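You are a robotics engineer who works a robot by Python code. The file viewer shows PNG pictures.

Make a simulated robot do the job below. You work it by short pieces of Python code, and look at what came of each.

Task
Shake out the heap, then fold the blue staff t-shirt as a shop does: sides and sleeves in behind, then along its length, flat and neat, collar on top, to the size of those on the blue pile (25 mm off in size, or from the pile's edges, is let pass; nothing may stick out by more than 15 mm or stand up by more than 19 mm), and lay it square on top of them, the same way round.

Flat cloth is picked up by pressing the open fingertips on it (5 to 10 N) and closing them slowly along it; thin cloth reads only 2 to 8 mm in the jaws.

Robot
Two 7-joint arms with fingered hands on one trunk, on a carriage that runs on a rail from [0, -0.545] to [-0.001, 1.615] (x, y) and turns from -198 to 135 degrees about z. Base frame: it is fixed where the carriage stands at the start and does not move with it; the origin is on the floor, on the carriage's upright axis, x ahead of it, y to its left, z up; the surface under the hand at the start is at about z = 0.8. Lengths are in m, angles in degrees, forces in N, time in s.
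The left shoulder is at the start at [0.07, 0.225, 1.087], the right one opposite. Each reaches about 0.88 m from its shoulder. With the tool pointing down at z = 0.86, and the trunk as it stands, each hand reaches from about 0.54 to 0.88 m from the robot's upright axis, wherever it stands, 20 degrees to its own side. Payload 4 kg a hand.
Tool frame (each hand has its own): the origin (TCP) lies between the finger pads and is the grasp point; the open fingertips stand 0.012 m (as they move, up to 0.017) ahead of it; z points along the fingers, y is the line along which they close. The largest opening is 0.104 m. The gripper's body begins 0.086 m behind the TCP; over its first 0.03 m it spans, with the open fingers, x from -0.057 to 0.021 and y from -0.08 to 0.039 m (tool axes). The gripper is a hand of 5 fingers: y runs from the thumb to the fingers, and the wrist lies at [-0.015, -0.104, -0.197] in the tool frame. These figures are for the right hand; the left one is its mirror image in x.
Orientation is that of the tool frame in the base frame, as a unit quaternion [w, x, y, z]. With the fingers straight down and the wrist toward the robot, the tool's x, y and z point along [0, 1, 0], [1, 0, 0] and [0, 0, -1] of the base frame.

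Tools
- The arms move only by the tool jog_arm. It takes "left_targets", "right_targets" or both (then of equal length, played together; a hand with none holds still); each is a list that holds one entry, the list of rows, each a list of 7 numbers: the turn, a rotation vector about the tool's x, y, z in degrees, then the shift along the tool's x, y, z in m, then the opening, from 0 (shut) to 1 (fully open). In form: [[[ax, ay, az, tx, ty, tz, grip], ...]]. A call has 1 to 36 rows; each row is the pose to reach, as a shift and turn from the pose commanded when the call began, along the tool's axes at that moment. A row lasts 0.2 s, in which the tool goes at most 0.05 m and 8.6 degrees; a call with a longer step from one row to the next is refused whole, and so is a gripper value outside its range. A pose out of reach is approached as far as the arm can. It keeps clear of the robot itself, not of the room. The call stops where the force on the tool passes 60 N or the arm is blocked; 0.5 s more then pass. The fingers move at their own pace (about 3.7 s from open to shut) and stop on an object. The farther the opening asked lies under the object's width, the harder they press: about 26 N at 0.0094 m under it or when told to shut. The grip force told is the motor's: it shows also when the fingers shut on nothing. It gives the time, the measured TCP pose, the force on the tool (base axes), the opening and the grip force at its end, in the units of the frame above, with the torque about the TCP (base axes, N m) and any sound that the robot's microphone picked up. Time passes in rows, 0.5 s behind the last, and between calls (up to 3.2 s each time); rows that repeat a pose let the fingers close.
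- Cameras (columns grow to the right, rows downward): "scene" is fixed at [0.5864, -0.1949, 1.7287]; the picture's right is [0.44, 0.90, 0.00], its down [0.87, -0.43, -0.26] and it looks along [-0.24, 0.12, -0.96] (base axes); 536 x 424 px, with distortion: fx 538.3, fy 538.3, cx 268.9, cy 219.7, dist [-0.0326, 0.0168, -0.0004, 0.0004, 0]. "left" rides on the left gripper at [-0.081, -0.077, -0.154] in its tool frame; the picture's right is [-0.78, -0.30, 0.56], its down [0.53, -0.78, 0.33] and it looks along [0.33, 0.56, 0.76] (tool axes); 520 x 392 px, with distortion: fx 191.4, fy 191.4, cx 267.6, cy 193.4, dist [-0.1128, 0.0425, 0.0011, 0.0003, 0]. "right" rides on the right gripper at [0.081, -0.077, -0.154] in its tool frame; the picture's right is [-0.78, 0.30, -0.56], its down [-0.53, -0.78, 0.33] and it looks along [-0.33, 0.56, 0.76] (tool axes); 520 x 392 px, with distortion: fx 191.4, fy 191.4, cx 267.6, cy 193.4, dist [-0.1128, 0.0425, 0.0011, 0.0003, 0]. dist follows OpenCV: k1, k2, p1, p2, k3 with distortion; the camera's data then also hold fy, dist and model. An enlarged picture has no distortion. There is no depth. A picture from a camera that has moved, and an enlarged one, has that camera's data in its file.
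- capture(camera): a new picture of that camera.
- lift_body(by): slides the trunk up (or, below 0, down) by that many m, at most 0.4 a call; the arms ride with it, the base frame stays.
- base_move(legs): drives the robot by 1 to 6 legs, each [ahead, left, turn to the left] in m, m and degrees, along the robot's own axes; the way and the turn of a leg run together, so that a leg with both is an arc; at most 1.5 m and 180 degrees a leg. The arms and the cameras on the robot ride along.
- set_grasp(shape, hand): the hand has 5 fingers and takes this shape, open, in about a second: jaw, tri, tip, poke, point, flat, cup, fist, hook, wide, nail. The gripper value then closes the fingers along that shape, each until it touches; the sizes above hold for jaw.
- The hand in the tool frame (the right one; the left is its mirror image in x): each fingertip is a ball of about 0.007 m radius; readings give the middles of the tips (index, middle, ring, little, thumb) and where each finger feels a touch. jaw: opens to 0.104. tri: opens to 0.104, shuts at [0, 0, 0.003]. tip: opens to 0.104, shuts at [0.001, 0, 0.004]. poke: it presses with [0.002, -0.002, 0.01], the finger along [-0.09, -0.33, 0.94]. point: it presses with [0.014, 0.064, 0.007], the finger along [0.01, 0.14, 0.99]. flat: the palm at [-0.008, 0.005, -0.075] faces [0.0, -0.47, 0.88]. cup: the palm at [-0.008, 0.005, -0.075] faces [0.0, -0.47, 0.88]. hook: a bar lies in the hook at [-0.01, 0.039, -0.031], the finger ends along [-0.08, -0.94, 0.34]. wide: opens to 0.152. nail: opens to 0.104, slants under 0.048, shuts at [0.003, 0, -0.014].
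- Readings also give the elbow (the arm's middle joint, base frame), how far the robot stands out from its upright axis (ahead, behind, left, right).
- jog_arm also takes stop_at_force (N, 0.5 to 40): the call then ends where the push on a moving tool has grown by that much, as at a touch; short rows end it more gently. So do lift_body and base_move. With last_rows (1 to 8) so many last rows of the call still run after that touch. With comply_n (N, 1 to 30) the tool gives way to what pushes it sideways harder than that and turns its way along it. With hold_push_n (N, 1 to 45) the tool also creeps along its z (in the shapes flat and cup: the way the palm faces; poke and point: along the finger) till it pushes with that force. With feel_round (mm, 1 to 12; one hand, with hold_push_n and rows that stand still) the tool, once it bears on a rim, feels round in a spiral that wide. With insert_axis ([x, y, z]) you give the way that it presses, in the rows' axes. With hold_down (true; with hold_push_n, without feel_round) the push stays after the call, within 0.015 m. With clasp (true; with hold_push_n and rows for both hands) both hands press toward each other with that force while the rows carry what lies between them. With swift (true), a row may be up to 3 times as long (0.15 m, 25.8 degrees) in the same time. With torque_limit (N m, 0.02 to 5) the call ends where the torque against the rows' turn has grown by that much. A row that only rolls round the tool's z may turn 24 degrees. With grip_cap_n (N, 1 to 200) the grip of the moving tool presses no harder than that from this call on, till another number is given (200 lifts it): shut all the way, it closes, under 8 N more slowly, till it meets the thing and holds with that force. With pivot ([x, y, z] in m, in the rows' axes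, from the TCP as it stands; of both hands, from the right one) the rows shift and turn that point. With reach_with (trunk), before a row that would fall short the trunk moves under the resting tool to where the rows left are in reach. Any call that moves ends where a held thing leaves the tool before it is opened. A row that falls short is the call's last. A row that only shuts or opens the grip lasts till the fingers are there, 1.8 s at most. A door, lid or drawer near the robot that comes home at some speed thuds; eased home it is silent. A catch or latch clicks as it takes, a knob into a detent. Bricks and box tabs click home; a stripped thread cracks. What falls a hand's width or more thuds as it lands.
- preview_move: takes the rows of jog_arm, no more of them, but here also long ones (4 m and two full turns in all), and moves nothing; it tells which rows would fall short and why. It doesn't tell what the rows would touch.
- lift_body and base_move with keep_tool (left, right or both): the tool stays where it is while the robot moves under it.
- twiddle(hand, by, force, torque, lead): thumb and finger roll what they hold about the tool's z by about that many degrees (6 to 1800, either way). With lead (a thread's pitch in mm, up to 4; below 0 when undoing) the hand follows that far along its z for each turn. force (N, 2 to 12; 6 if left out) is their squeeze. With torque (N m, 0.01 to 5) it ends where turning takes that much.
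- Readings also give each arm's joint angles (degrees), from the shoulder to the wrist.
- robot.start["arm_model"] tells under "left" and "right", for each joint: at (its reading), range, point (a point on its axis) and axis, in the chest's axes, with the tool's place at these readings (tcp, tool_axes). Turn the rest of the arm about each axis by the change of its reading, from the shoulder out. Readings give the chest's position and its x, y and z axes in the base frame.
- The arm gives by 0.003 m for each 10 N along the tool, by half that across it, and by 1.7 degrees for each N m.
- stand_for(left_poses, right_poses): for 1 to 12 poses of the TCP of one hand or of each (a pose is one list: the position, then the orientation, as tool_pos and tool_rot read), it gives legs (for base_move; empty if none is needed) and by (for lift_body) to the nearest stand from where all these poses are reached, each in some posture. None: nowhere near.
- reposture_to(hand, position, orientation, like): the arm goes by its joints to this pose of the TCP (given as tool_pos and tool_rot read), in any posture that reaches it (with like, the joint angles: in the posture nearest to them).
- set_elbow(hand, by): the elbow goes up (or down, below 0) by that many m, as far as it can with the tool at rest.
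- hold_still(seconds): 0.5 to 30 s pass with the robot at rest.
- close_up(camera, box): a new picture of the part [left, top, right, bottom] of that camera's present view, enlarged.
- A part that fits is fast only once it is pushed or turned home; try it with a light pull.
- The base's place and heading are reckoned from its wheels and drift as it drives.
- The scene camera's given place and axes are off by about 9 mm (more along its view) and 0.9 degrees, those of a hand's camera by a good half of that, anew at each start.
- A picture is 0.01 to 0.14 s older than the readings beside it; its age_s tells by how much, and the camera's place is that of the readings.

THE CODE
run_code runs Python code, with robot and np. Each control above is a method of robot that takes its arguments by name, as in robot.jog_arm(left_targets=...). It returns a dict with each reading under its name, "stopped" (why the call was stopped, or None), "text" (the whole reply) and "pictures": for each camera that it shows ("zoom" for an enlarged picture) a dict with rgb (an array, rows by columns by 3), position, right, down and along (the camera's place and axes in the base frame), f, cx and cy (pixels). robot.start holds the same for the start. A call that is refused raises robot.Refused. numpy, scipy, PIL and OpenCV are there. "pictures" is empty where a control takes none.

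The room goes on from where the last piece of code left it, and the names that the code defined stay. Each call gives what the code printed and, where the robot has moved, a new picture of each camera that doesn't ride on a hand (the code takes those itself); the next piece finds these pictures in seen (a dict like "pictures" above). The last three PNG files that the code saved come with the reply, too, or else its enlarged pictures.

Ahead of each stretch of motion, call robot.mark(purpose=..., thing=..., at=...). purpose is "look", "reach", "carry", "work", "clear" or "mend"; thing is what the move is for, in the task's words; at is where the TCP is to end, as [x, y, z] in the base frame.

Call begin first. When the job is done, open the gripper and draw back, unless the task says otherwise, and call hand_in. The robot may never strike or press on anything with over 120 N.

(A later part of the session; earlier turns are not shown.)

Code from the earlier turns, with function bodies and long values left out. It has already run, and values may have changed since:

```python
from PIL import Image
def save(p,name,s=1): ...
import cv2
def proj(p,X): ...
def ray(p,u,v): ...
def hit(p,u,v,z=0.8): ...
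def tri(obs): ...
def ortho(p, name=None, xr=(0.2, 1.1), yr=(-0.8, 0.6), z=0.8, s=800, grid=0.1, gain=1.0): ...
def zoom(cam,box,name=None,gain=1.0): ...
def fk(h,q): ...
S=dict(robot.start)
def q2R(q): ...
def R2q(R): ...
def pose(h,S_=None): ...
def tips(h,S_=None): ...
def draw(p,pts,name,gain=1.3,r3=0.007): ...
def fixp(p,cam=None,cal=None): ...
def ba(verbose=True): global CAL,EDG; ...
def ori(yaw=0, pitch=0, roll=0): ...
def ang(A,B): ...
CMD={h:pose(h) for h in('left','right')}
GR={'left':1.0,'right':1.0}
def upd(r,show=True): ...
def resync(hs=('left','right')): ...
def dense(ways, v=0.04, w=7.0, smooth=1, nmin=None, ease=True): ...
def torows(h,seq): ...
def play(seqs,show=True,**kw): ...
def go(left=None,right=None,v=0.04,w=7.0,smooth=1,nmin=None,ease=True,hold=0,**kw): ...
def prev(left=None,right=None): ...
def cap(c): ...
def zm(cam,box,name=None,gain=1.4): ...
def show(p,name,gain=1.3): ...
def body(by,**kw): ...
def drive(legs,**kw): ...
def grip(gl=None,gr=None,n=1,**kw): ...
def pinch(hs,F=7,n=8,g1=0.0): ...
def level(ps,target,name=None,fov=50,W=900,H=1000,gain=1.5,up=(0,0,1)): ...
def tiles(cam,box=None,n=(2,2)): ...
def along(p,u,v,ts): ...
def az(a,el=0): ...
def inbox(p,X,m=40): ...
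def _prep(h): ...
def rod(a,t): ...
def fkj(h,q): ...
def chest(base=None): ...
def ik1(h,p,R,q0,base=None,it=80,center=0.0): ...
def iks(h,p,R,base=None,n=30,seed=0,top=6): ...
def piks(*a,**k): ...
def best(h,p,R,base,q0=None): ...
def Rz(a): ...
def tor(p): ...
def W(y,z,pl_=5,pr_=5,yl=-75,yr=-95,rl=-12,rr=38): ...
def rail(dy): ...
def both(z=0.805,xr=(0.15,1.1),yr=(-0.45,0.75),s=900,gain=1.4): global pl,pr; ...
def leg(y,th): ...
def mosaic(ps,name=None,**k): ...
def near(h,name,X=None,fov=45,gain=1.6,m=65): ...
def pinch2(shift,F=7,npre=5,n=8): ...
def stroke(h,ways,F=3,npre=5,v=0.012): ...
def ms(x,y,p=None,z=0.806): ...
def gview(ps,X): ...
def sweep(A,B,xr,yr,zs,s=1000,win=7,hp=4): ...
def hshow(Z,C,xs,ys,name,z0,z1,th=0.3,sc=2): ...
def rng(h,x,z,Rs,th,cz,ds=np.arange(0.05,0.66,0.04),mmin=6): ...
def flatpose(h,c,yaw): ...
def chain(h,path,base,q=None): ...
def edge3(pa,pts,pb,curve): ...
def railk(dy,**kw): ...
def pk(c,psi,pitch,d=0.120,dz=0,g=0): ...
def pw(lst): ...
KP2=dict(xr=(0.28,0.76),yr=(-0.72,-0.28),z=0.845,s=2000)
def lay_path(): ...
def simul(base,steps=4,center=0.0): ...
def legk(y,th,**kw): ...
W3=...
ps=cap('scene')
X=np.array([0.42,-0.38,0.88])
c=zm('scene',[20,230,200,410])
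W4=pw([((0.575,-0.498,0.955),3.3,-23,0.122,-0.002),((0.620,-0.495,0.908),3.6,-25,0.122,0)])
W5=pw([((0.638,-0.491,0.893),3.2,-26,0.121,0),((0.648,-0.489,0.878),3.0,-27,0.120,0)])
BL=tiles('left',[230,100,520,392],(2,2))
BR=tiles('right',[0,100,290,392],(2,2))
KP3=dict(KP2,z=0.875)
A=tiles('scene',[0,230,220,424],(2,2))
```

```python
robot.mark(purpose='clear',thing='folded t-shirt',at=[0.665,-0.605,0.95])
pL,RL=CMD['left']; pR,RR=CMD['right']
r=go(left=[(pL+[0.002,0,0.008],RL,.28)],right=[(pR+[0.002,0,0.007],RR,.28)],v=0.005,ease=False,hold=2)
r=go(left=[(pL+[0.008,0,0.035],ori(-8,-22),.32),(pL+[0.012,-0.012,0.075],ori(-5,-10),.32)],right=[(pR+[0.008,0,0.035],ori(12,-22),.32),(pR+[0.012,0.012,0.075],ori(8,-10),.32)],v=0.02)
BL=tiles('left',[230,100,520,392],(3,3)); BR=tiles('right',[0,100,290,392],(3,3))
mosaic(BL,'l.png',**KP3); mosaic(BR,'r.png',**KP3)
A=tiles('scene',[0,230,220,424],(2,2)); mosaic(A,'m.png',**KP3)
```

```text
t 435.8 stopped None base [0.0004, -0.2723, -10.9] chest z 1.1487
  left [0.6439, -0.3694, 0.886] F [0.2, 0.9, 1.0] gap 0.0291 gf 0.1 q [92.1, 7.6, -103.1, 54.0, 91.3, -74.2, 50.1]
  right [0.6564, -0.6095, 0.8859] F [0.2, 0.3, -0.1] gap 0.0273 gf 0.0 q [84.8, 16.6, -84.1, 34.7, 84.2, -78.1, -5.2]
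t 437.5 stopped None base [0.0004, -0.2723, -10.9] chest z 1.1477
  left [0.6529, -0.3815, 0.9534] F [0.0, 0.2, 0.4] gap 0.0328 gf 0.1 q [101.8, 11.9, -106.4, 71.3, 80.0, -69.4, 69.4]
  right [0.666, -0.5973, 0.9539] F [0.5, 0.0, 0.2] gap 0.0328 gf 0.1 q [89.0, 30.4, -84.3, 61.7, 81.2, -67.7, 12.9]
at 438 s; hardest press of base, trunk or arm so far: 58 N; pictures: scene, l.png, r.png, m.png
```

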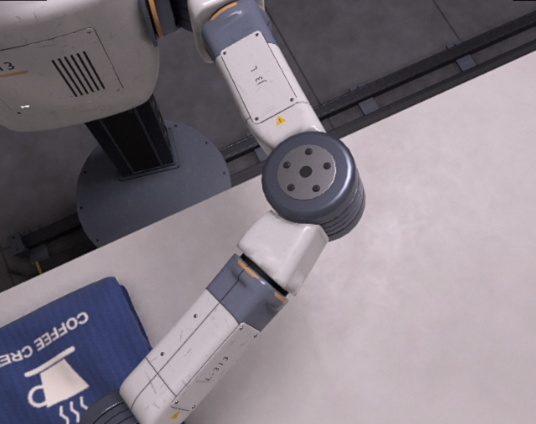

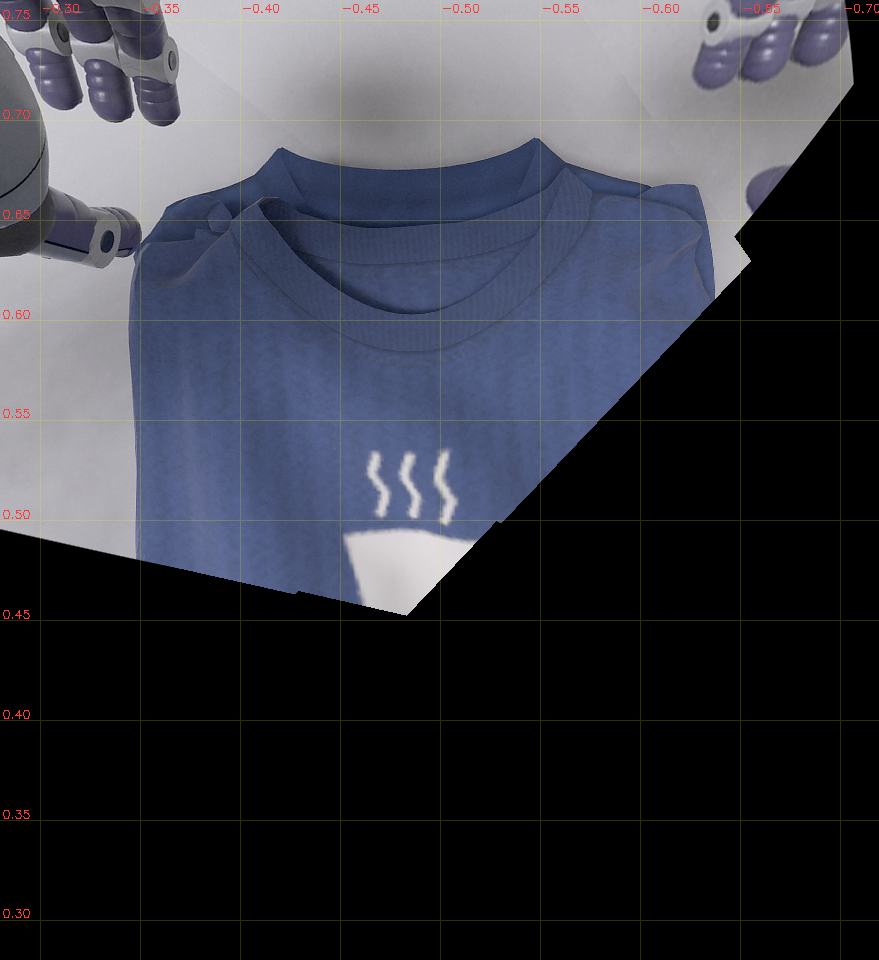

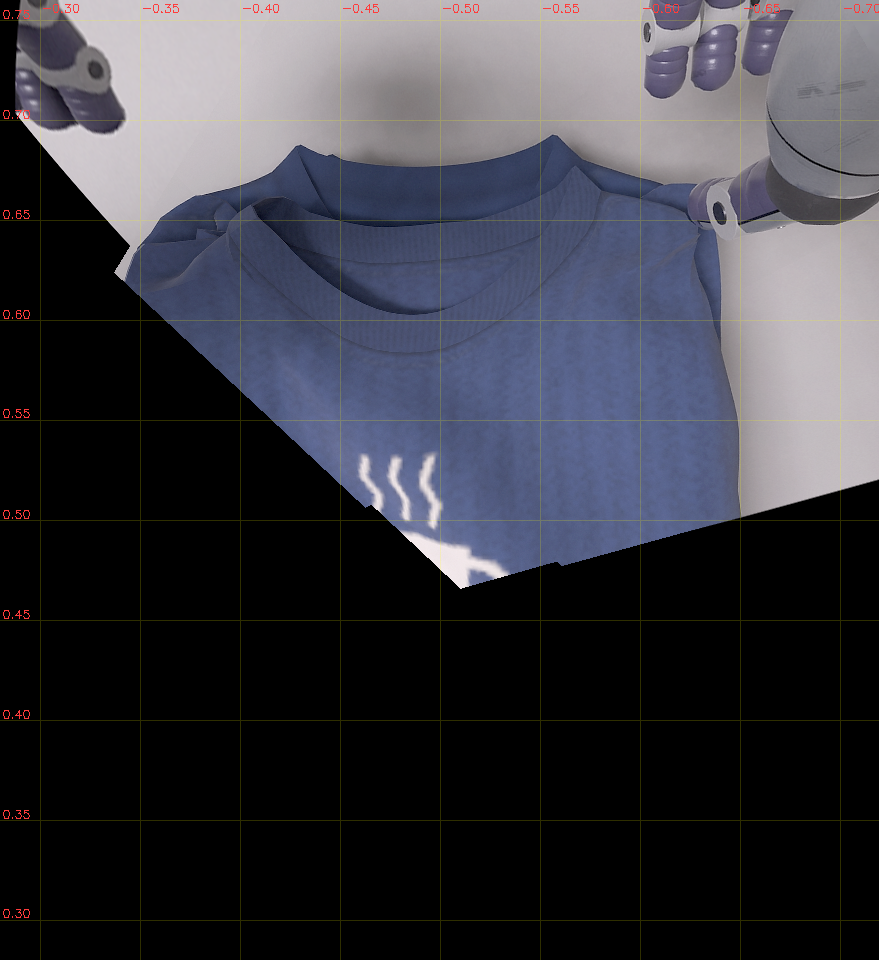

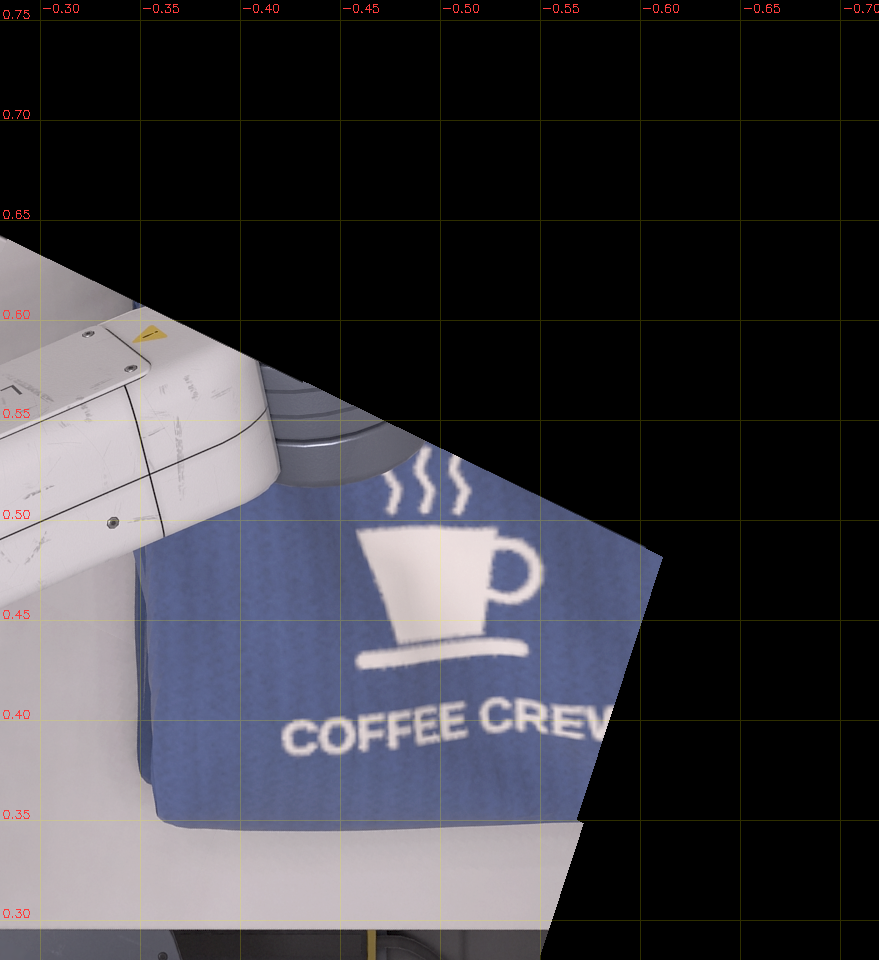

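```python
import inspect
print(KP2,KP3)
print(pose('left'),pose('right'))
```

```text
{'xr': (0.28, 0.76), 'yr': (-0.72, -0.28), 'z': 0.845, 's': 2000} {'xr': (0.28, 0.76), 'yr': (-0.72, -0.28), 'z': 0.875, 's': 2000}
(array([ 0.6529, -0.3815,  0.9534]), array([[ 0.08627541,  0.9816198 , -0.17023253],
       [ 0.9962663 , -0.08554869,  0.0116135 ],
       [-0.00316313, -0.17059889, -0.98533548]])) (array([ 0.666 , -0.5973,  0.9539]), array([[-0.14280856,  0.97466245, -0.1721593 ],
       [ 0.98974694,  0.14108604, -0.02226463],
       [ 0.00258877, -0.17357372, -0.98481748]]))
at 438 s; hardest press of base, trunk or arm so far: 58 N; pictures: none, as the robot has not moved
```

```python
NL=near('left','l.png',X=(0.64,-0.41,0.875),fov=50,m=80)
NR=near('right','r.png',X=(0.65,-0.57,0.875),fov=50,m=80)
sc=tiles('scene',[0,0,300,424],(2,3))
mosaic(sc,'m.png',**KP3);
print(NL['position'],NR['position'])
```

```text
[ 0.59900216 -0.46091107  1.11830807] [ 0.61101633 -0.53031307  1.11272395]
at 438 s; hardest press of base, trunk or arm so far: 58 N; pictures: l.png, r.png, m.png
```

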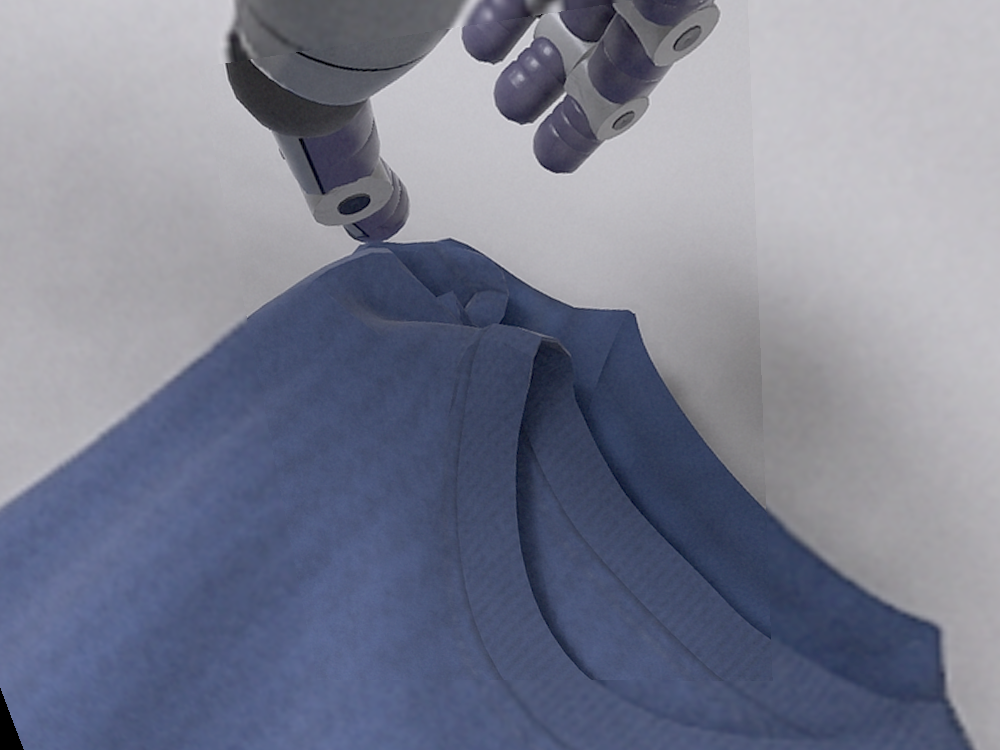

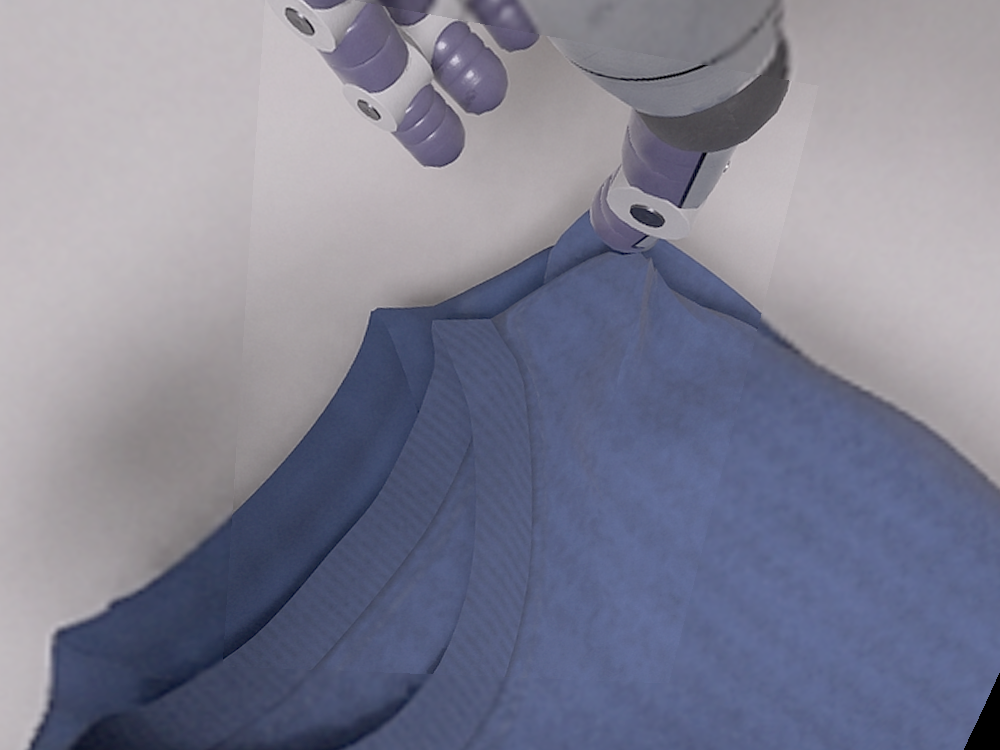

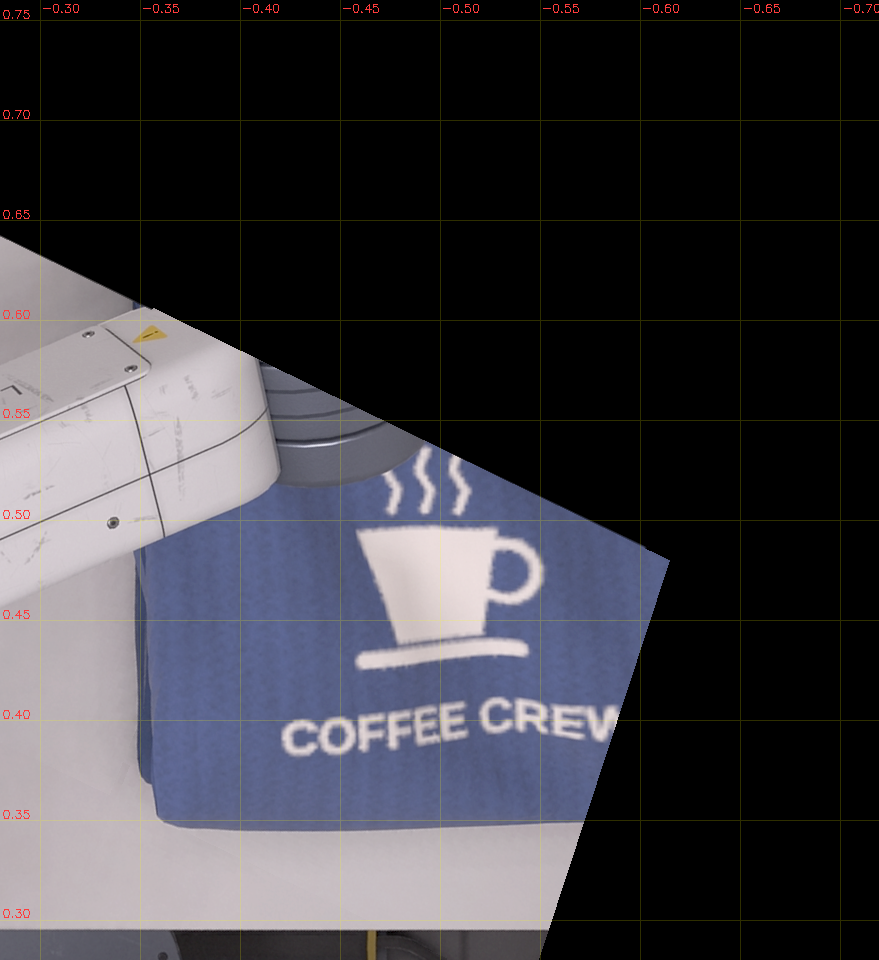

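```python
pl=cap('left'); pr=cap('right')
show(pl,'l.png'); show(pr,'r.png')
A=tiles('left',[150,150,520,392],(3,2)); B=tiles('right',[0,150,370,392],(3,2))
Z,C,xs,ys=sweep(A,B,(0.48,0.73),(-0.68,-0.32),np.arange(0.84,0.915,0.001))
hshow(Z,C,xs,ys,'h.png',0.845,0.91,sc=3)
```

```text
at 438 s; hardest press of base, trunk or arm so far: 58 N; pictures: l.png, r.png, h.png
```

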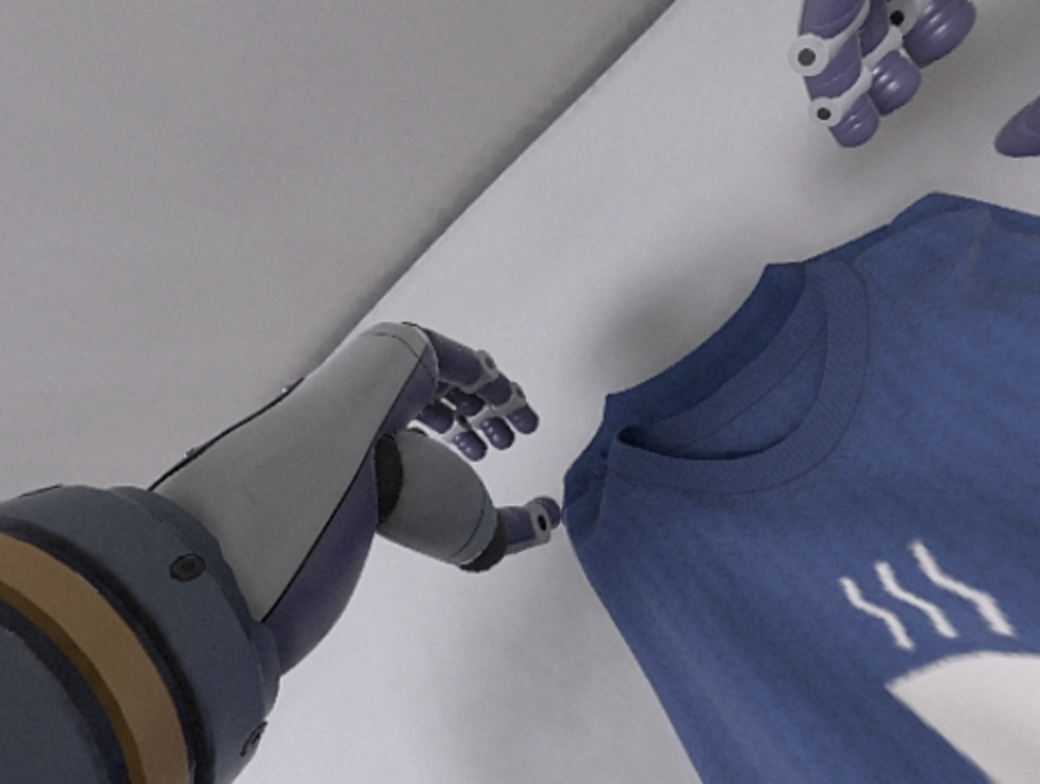

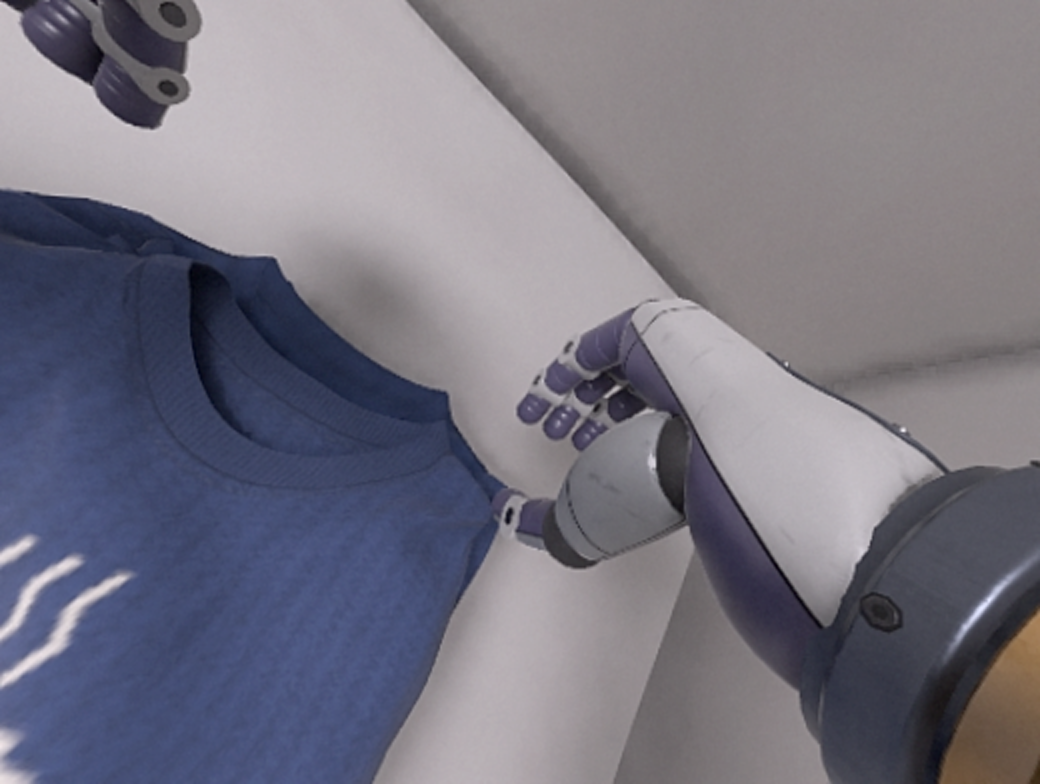

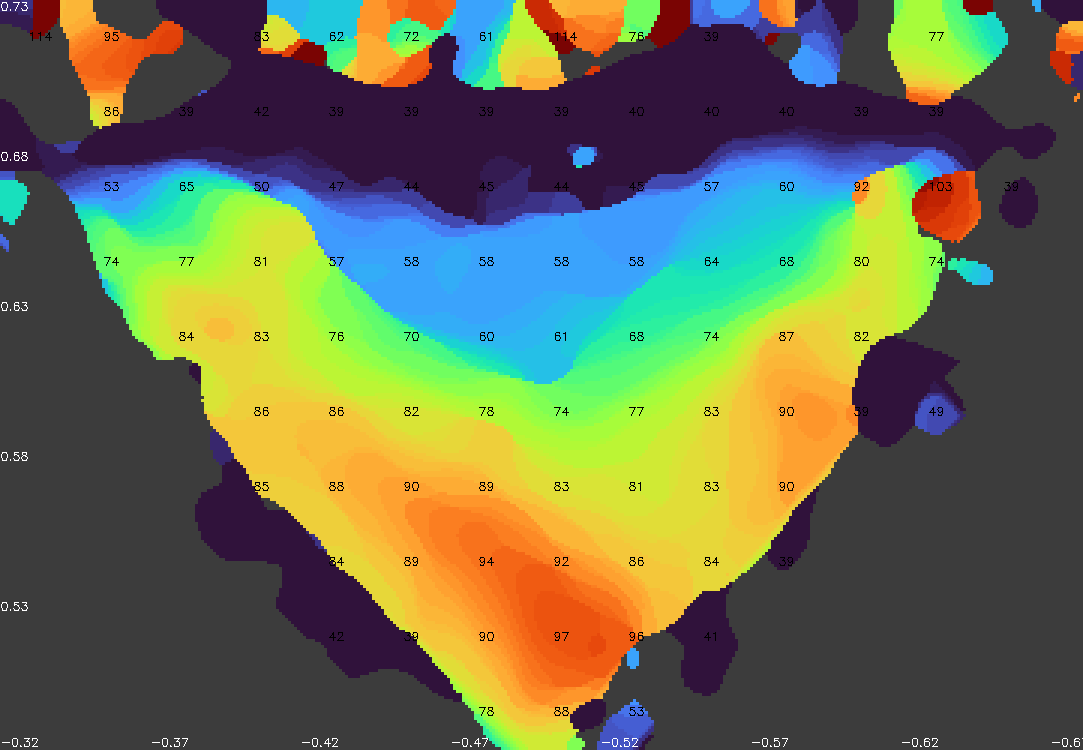

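```python
def dual(X,name,fov=22,m=40,W=700,H=700,gain=1.8):
    out=[];V=[]
    for h in('left','right'):
        p=cap(h); zq=zm(h,inbox(p,X,m)); v=level([p,zq],np.array(X),None,fov=fov,W=W,H=H,gain=gain); V.append(v); out.append(v['rgb'])
    im=np.hstack(out).copy()
    for k in range(0,W*2,100):
        cv2.line(im,(k,0),(k,6),(255,255,0),1); cv2.putText(im,str(k%W),(k+2,16),0,0.4,(255,255,0),1)
    for k in range(0,H,100):
        cv2.line(im,(0,k),(6,k),(255,255,0),1); cv2.putText(im,str(k),(8,k+4),0,0.4,(255,255,0),1)
    Image.fromarray(im).save(name); return V
VL=dual((0.65,-0.395,0.875),'l.png',fov=26,m=58)
VR=dual((0.66,-0.59,0.872),'r.png',fov=26,m=58)
```

```text
at 438 s; hardest press of base, trunk or arm so far: 58 N; pictures: l.png, r.png
```

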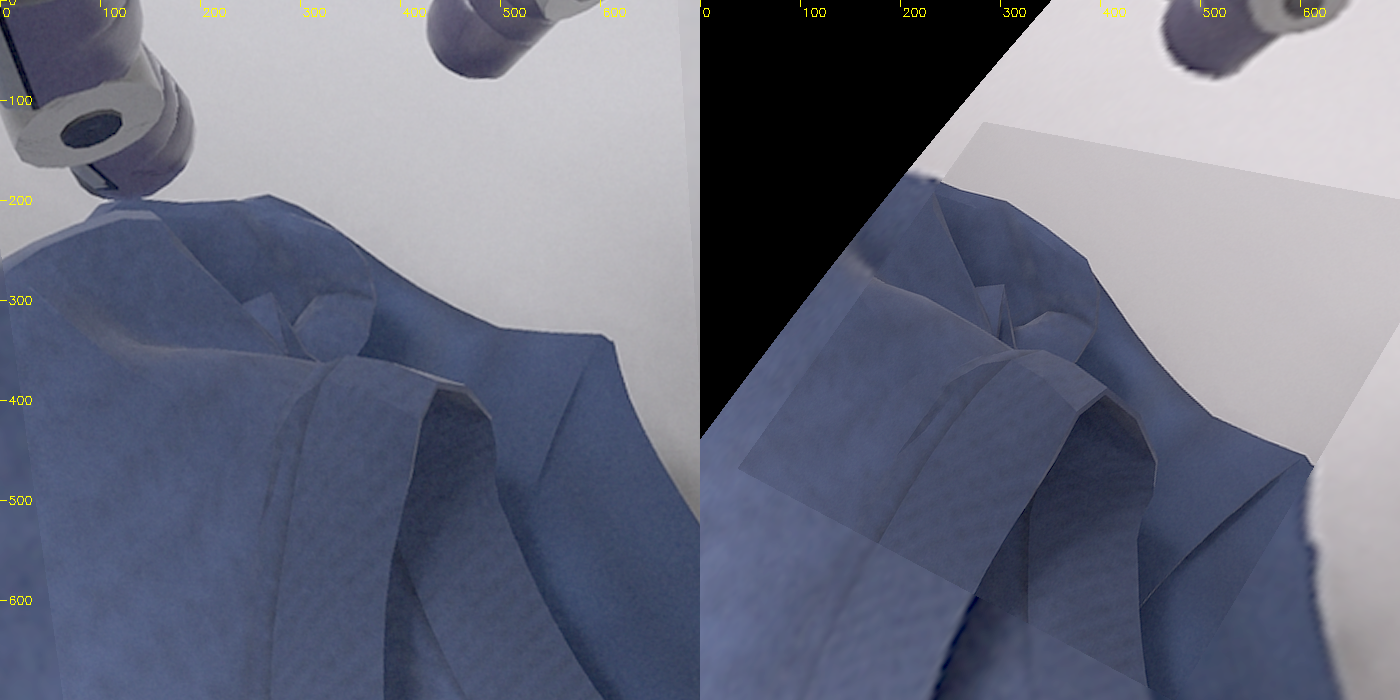

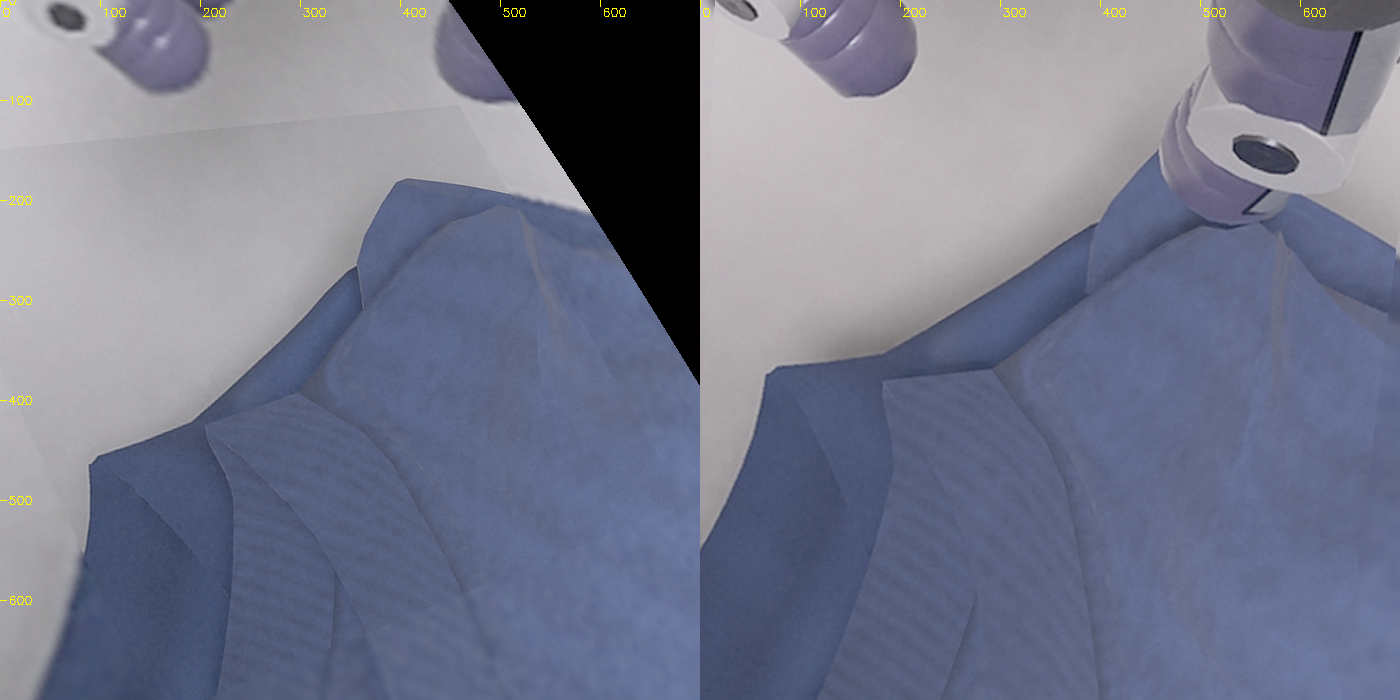

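```python
def T(V,a,b,n=''):
    X,e=tri([(V[0],*a),(V[1],*b)]); print(n,np.round(X,4),np.round(e[0]*1000,1)); return X
T(VL,(437,386),(378,412),'L crest1');T(VL,(465,388),(405,393),'L crest2');T(VL,(492,420),(440,420),'L 3');T(VL,(495,475),(457,465),'L 4')
T(VL,(335,362),(315,360),'L seam');T(VL,(272,292),(303,285),'tuft1');T(VL,(345,292),(358,311),'tuft2');T(VL,(268,195),(303,200),'far');T(VL,(608,338),(607,457),'pile tip');T(VL,(497,327),(513,416),'pile seam')
T(VL,(155,213),(237,195),'L shoulder'); T(VL,(350,238),(387,260),'lip')
T(VR,(205,425),(184,381),'R tip');T(VR,(297,393),(292,369),'R seam');T(VR,(518,208),(578,228),'R shoulder');T(VR,(98,457),(75,367),'pile tip');T(VR,(192,423),(183,354),'pile seam');T(VR,(362,308),(387,293),'hem edge');T(VR,(357,262),(396,225),'hem2');T(VR,(336,572),(276,590),'V')
```

```text
L crest1 [ 0.6529 -0.4115  0.8825] 3.0
L crest2 [ 0.6544 -0.4167  0.8957] 1.4
L 3 [ 0.6571 -0.4223  0.893 ] 0.5
L 4 [ 0.656  -0.4282  0.8862] 3.0
L seam [ 0.6445 -0.3963  0.8778] 1.6
tuft1 [ 0.6459 -0.378   0.8736] 0.2
tuft2 [ 0.6552 -0.3858  0.873 ] 1.1
far [ 0.6502 -0.3705  0.891 ] 2.3
pile tip [ 0.6972 -0.4149  0.8436] 0.0
pile seam [ 0.6832 -0.3992  0.8397] 0.2
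L shoulder [ 0.6392 -0.3522  0.8708] 0.1
lip [ 0.6617 -0.3797  0.8778] 0.1
R tip [ 0.6821 -0.5708  0.8567] 0.0
R seam [ 0.6687 -0.5844  0.8575] 0.1
R shoulder [ 0.6426 -0.6288  0.879 ] 0.2
pile tip [ 0.7047 -0.5628  0.8379] 0.3
pile seam [ 0.6905 -0.5775  0.8389] 0.2
hem edge [ 0.6638 -0.6044  0.8632] 0.3
hem2 [ 0.6716 -0.6176  0.8567] 0.2
V [ 0.6451 -0.5526  0.8615] 0.0
at 438 s; hardest press of base, trunk or arm so far: 58 N; pictures: none, as the robot has not moved
```

```python
print(S['right_fingertips'],S['left_fingertips'],GR)
thR=np.array(S['right_fingertips'][4])
RR=ori(8,4,18); RL=ori(-18,-8,0)
def thumbpose(X,R,t=thR): return np.array(X)-R@t
pR0=thumbpose((0.663,-0.571,0.876),RR); pR1=thumbpose((0.685,-0.563,0.866),RR)
pL0=np.array([0.652,-0.412,0.878]); pL1=np.array([0.692,-0.416,0.868])
for h,p,R in(('right',pR0,RR),('right',pR1,RR),('left',pL0,RL),('left',pL1,RL)):
    print(h,np.round(p,3)); print(np.round(p+np.array(S[h+'_fingertips'])@R.T,3)); print('cam',np.round(p+R@np.array([0.081*(1 if h=='right' else -1),-0.077,-0.154]),3))
prev(left=[(pL0+[0,0,0.03],RL,.32),(pL0,RL,.32),(pL1,RL,.32),(pL1,RL,.32)],right=[(pR0+[0,0,0.03],RR,.32),(pR0,RR,.32),(pR0,RR,.32),(pR1,RR,.32)])
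```

```text
[[0.0064, 0.0238, 0.0045], [-0.0109, 0.0245, 0.004], [-0.0273, 0.0237, -0.0005], [-0.0431, 0.0259, -0.0122], [0.0003, -0.0253, 0.0035]] [[-0.0055, 0.0233, 0.0035], [0.0109, 0.0246, 0.0035], [0.0267, 0.0244, -0.0003], [0.0433, 0.026, -0.0126], [0.0006, -0.024, 0.0029]] {'left': np.float64(0.32), 'right': np.float64(0.32)}
right [ 0.688 -0.569  0.881]
[[ 0.711 -0.558  0.88 ]
 [ 0.714 -0.574  0.876]
 [ 0.716 -0.591  0.875]
 [ 0.72  -0.61   0.881]
 [ 0.663 -0.571  0.876]]
cam [ 0.596 -0.552  1.047]
right [ 0.71  -0.561  0.871]
[[ 0.733 -0.55   0.87 ]
 [ 0.736 -0.566  0.866]
 [ 0.738 -0.583  0.865]
 [ 0.742 -0.602  0.871]
 [ 0.685 -0.563  0.866]]
cam [ 0.618 -0.544  1.037]
left [ 0.652 -0.412  0.878]
[[ 0.672 -0.424  0.871]
 [ 0.678 -0.409  0.871]
 [ 0.683 -0.394  0.875]
 [ 0.692 -0.379  0.887]
 [ 0.629 -0.404  0.878]]
cam [ 0.575 -0.472  1.041]
left [ 0.692 -0.416  0.868]
[[ 0.712 -0.428  0.861]
 [ 0.718 -0.413  0.861]
 [ 0.723 -0.398  0.865]
 [ 0.732 -0.383  0.877]
 [ 0.669 -0.408  0.868]]
cam [ 0.615 -0.476  1.031]
every row is in reach
left fingertips at the last pose, as now bent (base frame): [[0.711, -0.429, 0.861], [0.716, -0.413, 0.861], [0.722, -0.398, 0.865], [0.73, -0.384, 0.876], [0.668, -0.408, 0.868]]
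right fingertips at the last pose, as now bent (base frame): [[0.733, -0.551, 0.872], [0.736, -0.567, 0.866], [0.738, -0.584, 0.865], [0.742, -0.602, 0.872], [0.686, -0.564, 0.867]]
at 438 s; hardest press of base, trunk or arm so far: 58 N; pictures: scene
```

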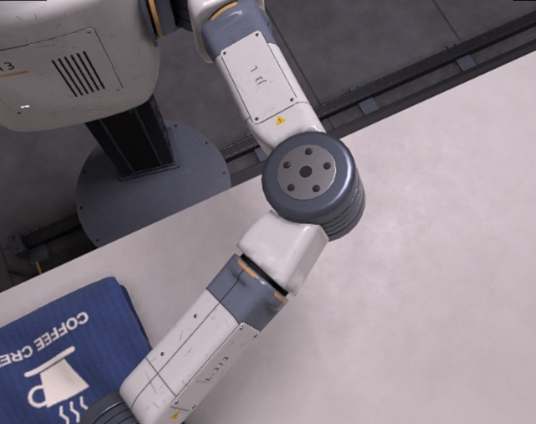

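```python
print(S['right_elbow'])
pL0=np.array([0.652,-0.415,0.874]); pR0=thumbpose((0.663,-0.571,0.874),RR)
robot.mark(purpose='reach',thing='blue staff t-shirt (collar tips)',at=[float(v) for v in pL0])
r=go(left=[(pL0+[0,0,0.03],RL,.28)],right=[(pR0+[0,0,0.025],RR,.32)],v=0.025,w=5)
print(S['right_elbow'])
r=go(left=[(pL0,RL,.28)],right=[(pR0,RR,.32)],v=0.008,ease=False,stop_at_force=4)
print(np.round(tips('left'),3),np.round(tips('right'),3),S['right_elbow'])
VL=dual((0.65,-0.41,0.875),'l.png',fov=34,m=70)
VR=dual((0.665,-0.575,0.865),'r.png',fov=34,m=70)
```

```text
[0.294, -0.713, 1.144]
t 439.5 stopped None base [0.0004, -0.2723, -10.9] chest z 1.1477
  left [0.6509, -0.4154, 0.9039] F [0.3, 0.1, 0.6] gap 0.0299 gf 0.0 q [95.9, 8.9, -106.4, 68.4, 76.0, -60.9, 59.8]
  right [0.6881, -0.5698, 0.9048] F [0.1, 0.1, 0.5] gap 0.0328 gf 0.0 q [75.6, 34.6, -74.9, 63.5, 88.2, -47.5, 9.3]
[0.27, -0.731, 1.08]
t 441.2 stopped None base [0.0004, -0.2723, -10.9] chest z 1.1486
  left [0.651, -0.4157, 0.8742] F [0.3, 0.5, 0.8] gap 0.0299 gf 0.1 q [93.7, 8.2, -108.6, 67.4, 74.5, -58.2, 61.1]
  right [0.6881, -0.5695, 0.8798] F [-0.2, 0.2, 0.1] gap 0.0328 gf 0.0 q [74.0, 34.1, -76.4, 62.2, 89.0, -44.7, 7.8]
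[[ 0.669 -0.428  0.867]
 [ 0.674 -0.411  0.867]
 [ 0.68  -0.397  0.872]
 [ 0.689 -0.383  0.883]
 [ 0.63  -0.409  0.875]] [[ 0.711 -0.559  0.879]
 [ 0.714 -0.575  0.874]
 [ 0.716 -0.592  0.874]
 [ 0.72  -0.61   0.88 ]
 [ 0.663 -0.572  0.875]] [0.269, -0.728, 1.072]
at 441 s; hardest press of base, trunk or arm so far: 58 N; pictures: scene, l.png, r.png
```

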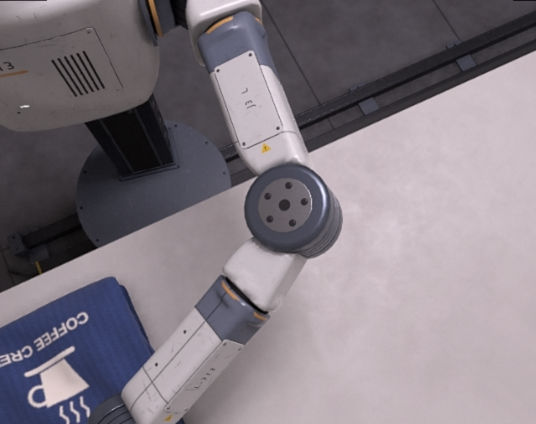

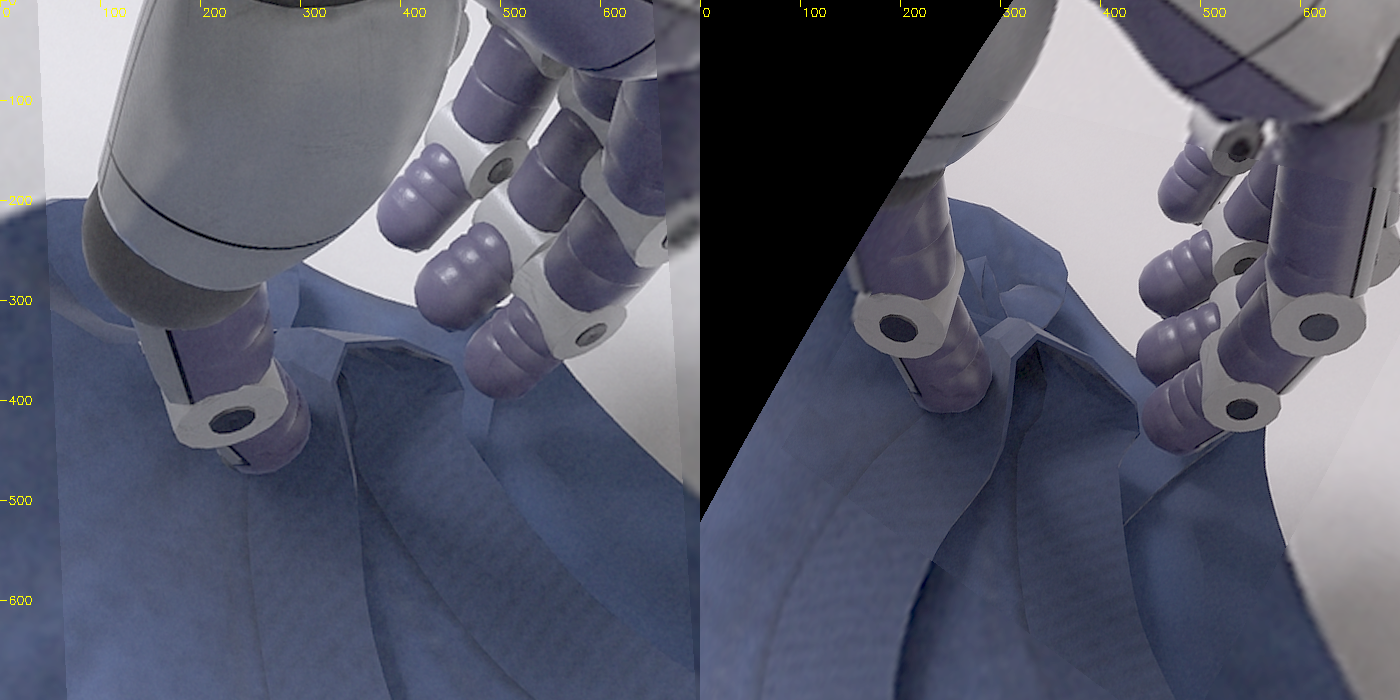

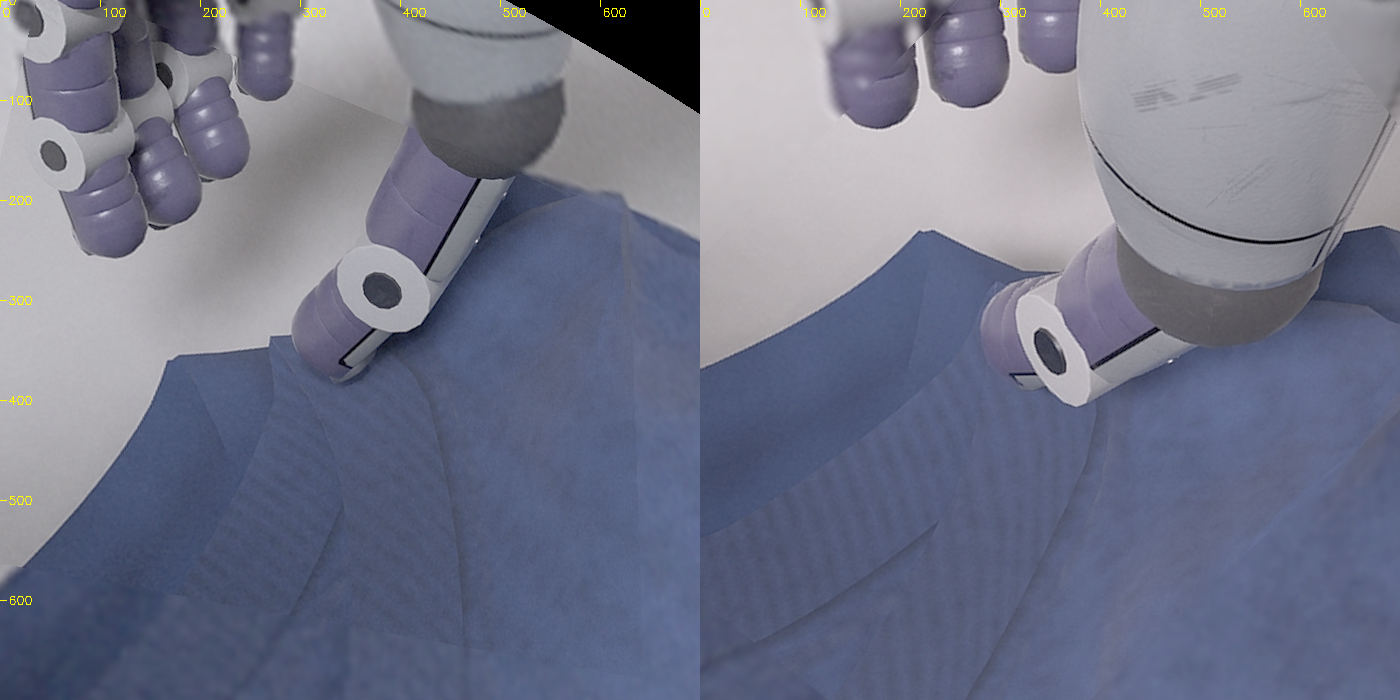

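```python
T(VL,(345,342),(332,336),'crest');T(VL,(462,385),(438,425),'corner');T(VL,(466,436),(420,465),'back edge')
robot.mark(purpose='reach',thing='blue staff t-shirt (left collar tip)',at=[0.652,-0.415,0.869])
r=go(left=[(np.array([0.652,-0.415,0.870]),RL,.26),(np.array([0.652,-0.415,0.869]),RL,0.0)],v=0.004,ease=False,smooth=0,nmin=6,hold=3)
print(np.round(tips('left'),3)); print(r['text'][:900])
VL=dual((0.65,-0.41,0.875),'l.png',fov=34,m=70)
```

```text
crest [ 0.6462 -0.4122  0.883 ] 0.7
corner [ 0.6636 -0.4243  0.8633] 0.0
back edge [ 0.6576 -0.4306  0.8606] 0.0
t 443.8 stopped None base [0.0004, -0.2723, -10.9] chest z 1.1486
  left [0.6515, -0.4153, 0.8708] F [0.5, 1.4, 3.6] gap 0.0047 gf 25.6 q [93.3, 8.1, -108.6, 67.2, 74.1, -57.9, 61.3]
  right [0.6879, -0.569, 0.88] F [-0.1, 0.2, 0.2] gap 0.0328 gf 0.0 q [74.0, 34.1, -76.4, 62.2, 89.0, -44.7, 7.9]
[[ 0.659 -0.425  0.866]
 [ 0.663 -0.408  0.866]
 [ 0.665 -0.391  0.87 ]
 [ 0.673 -0.377  0.881]
 [ 0.649 -0.417  0.871]]
clock: 443.8
left_tool_pos: [0.6515, -0.4153, 0.8708]
left_tool_rot: [-0.054, 0.806, 0.588, -0.041]
left_force: [0.5, 1.4, 3.6]
left_mean force: [0.39, 0.49, 3.36]
left_torque: [-0.1, -0.01, -0.01]
left_finger_gap: 0.0047
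left_grasp_force: 25.6
left_shape: jaw
left_fingertips: [[-0.0067, 0.0109, 0.0035], [0.0108, 0.0095, 0.0032], [0.0271, 0.0051, 0.0003], [0.0432, 0.0071, -0.0114], [-0.0024, -0.0021, 0.0003]]
left_touch: [[-0.0051, 0.0119, 0.0122], -, -, -, -]
left_joint angles: [93.3, 8.1, -108.6, 67.2, 74.1, -57.9, 61.3]
left_elbow: [0.451, -0.097, 1.162]
right_tool_pos: [0.6879, -0.569, 0.88]
right_tool_rot: [-0.095, 0.644, 0.748, 0.129]
right_force: [-0.1, 0.2, 0.2]
right_mean force: [-0.12, 0.21, 0.16]
right_torque: [-0.04, 0.01, -0.04]
right_finger_gap: 0.0328
right_grasp_force: 0.0
right_shape: jaw
right_fingertips: [[0.0064, 0.0238, 0.0045], [-0.0109, 0.0245, 0.004], [-0.0273, 0.
at 444 s; hardest press of base, trunk or arm so far: 58 N; pictures: scene, l.png
```

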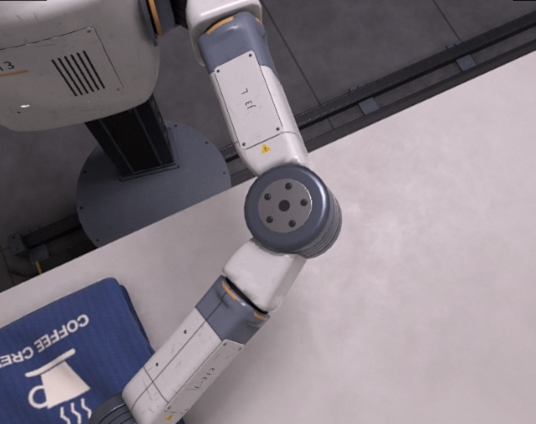

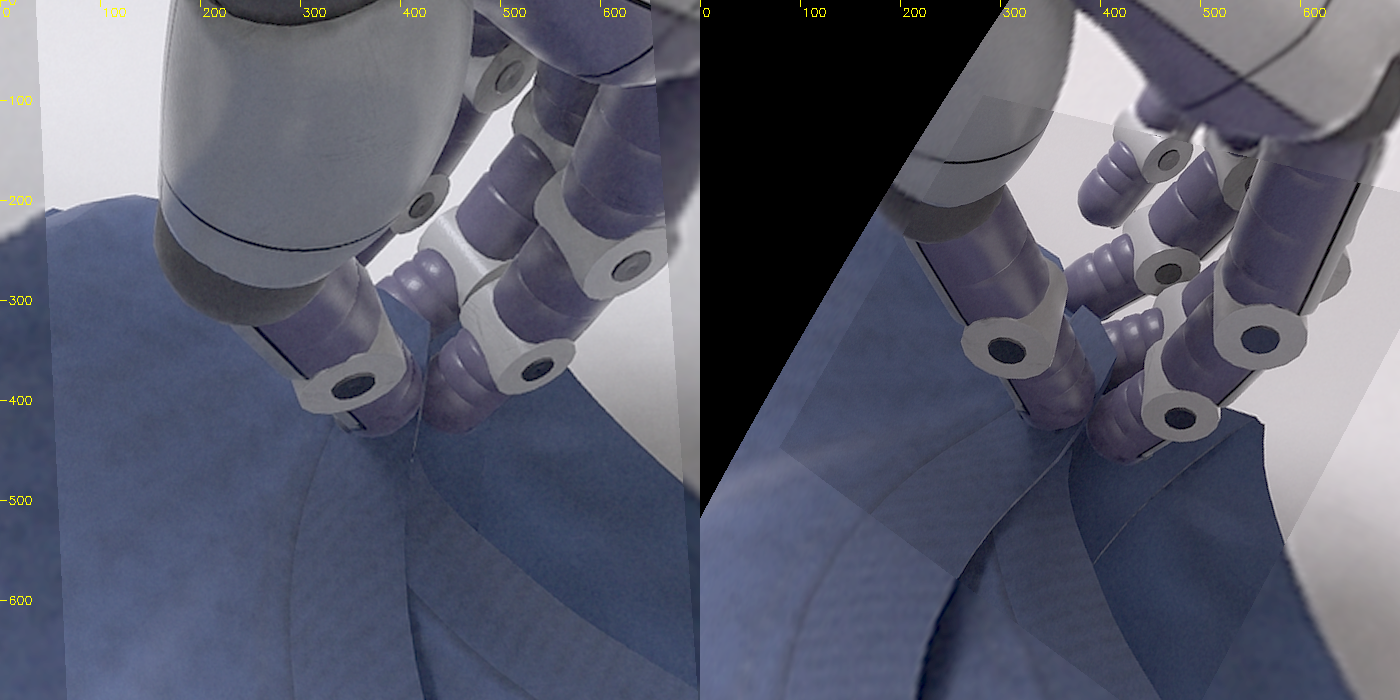

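```python
robot.mark(purpose='work',thing='blue staff t-shirt (left collar tip drawn to the pile edge)',at=[0.677,-0.412,0.874])
r=go(left=[(np.array([0.657,-0.415,0.875]),RL,0),(np.array([0.677,-0.412,0.874]),ori(-18,-12),0)],v=0.007,w=2,ease=False)
print(np.round(tips('left'),3))
VL=dual((0.66,-0.41,0.872),'l.png',fov=40,m=80)
VR=dual((0.665,-0.575,0.865),'r.png',fov=34,m=70)
sc=tiles('scene',[0,260,200,424],(2,2)); mosaic(sc,'m.png',**KP3);
```

```text
t 445.3 stopped None base [0.0004, -0.2723, -10.9] chest z 1.1486
  left [0.6763, -0.4124, 0.8738] F [-0.9, 0.6, 0.9] gap 0.0031 gf 26.0 q [91.1, 4.6, -105.3, 54.3, 81.3, -60.7, 48.4]
  right [0.6879, -0.5696, 0.8799] F [-0.1, 0.1, 0.4] gap 0.0328 gf 0.0 q [74.0, 34.1, -76.4, 62.2, 89.0, -44.7, 7.9]
[[ 0.685 -0.416  0.868]
 [ 0.687 -0.403  0.869]
 [ 0.688 -0.388  0.873]
 [ 0.696 -0.374  0.885]
 [ 0.675 -0.412  0.874]]
at 446 s; hardest press of base, trunk or arm so far: 58 N; pictures: scene, l.png, r.png, m.png
```

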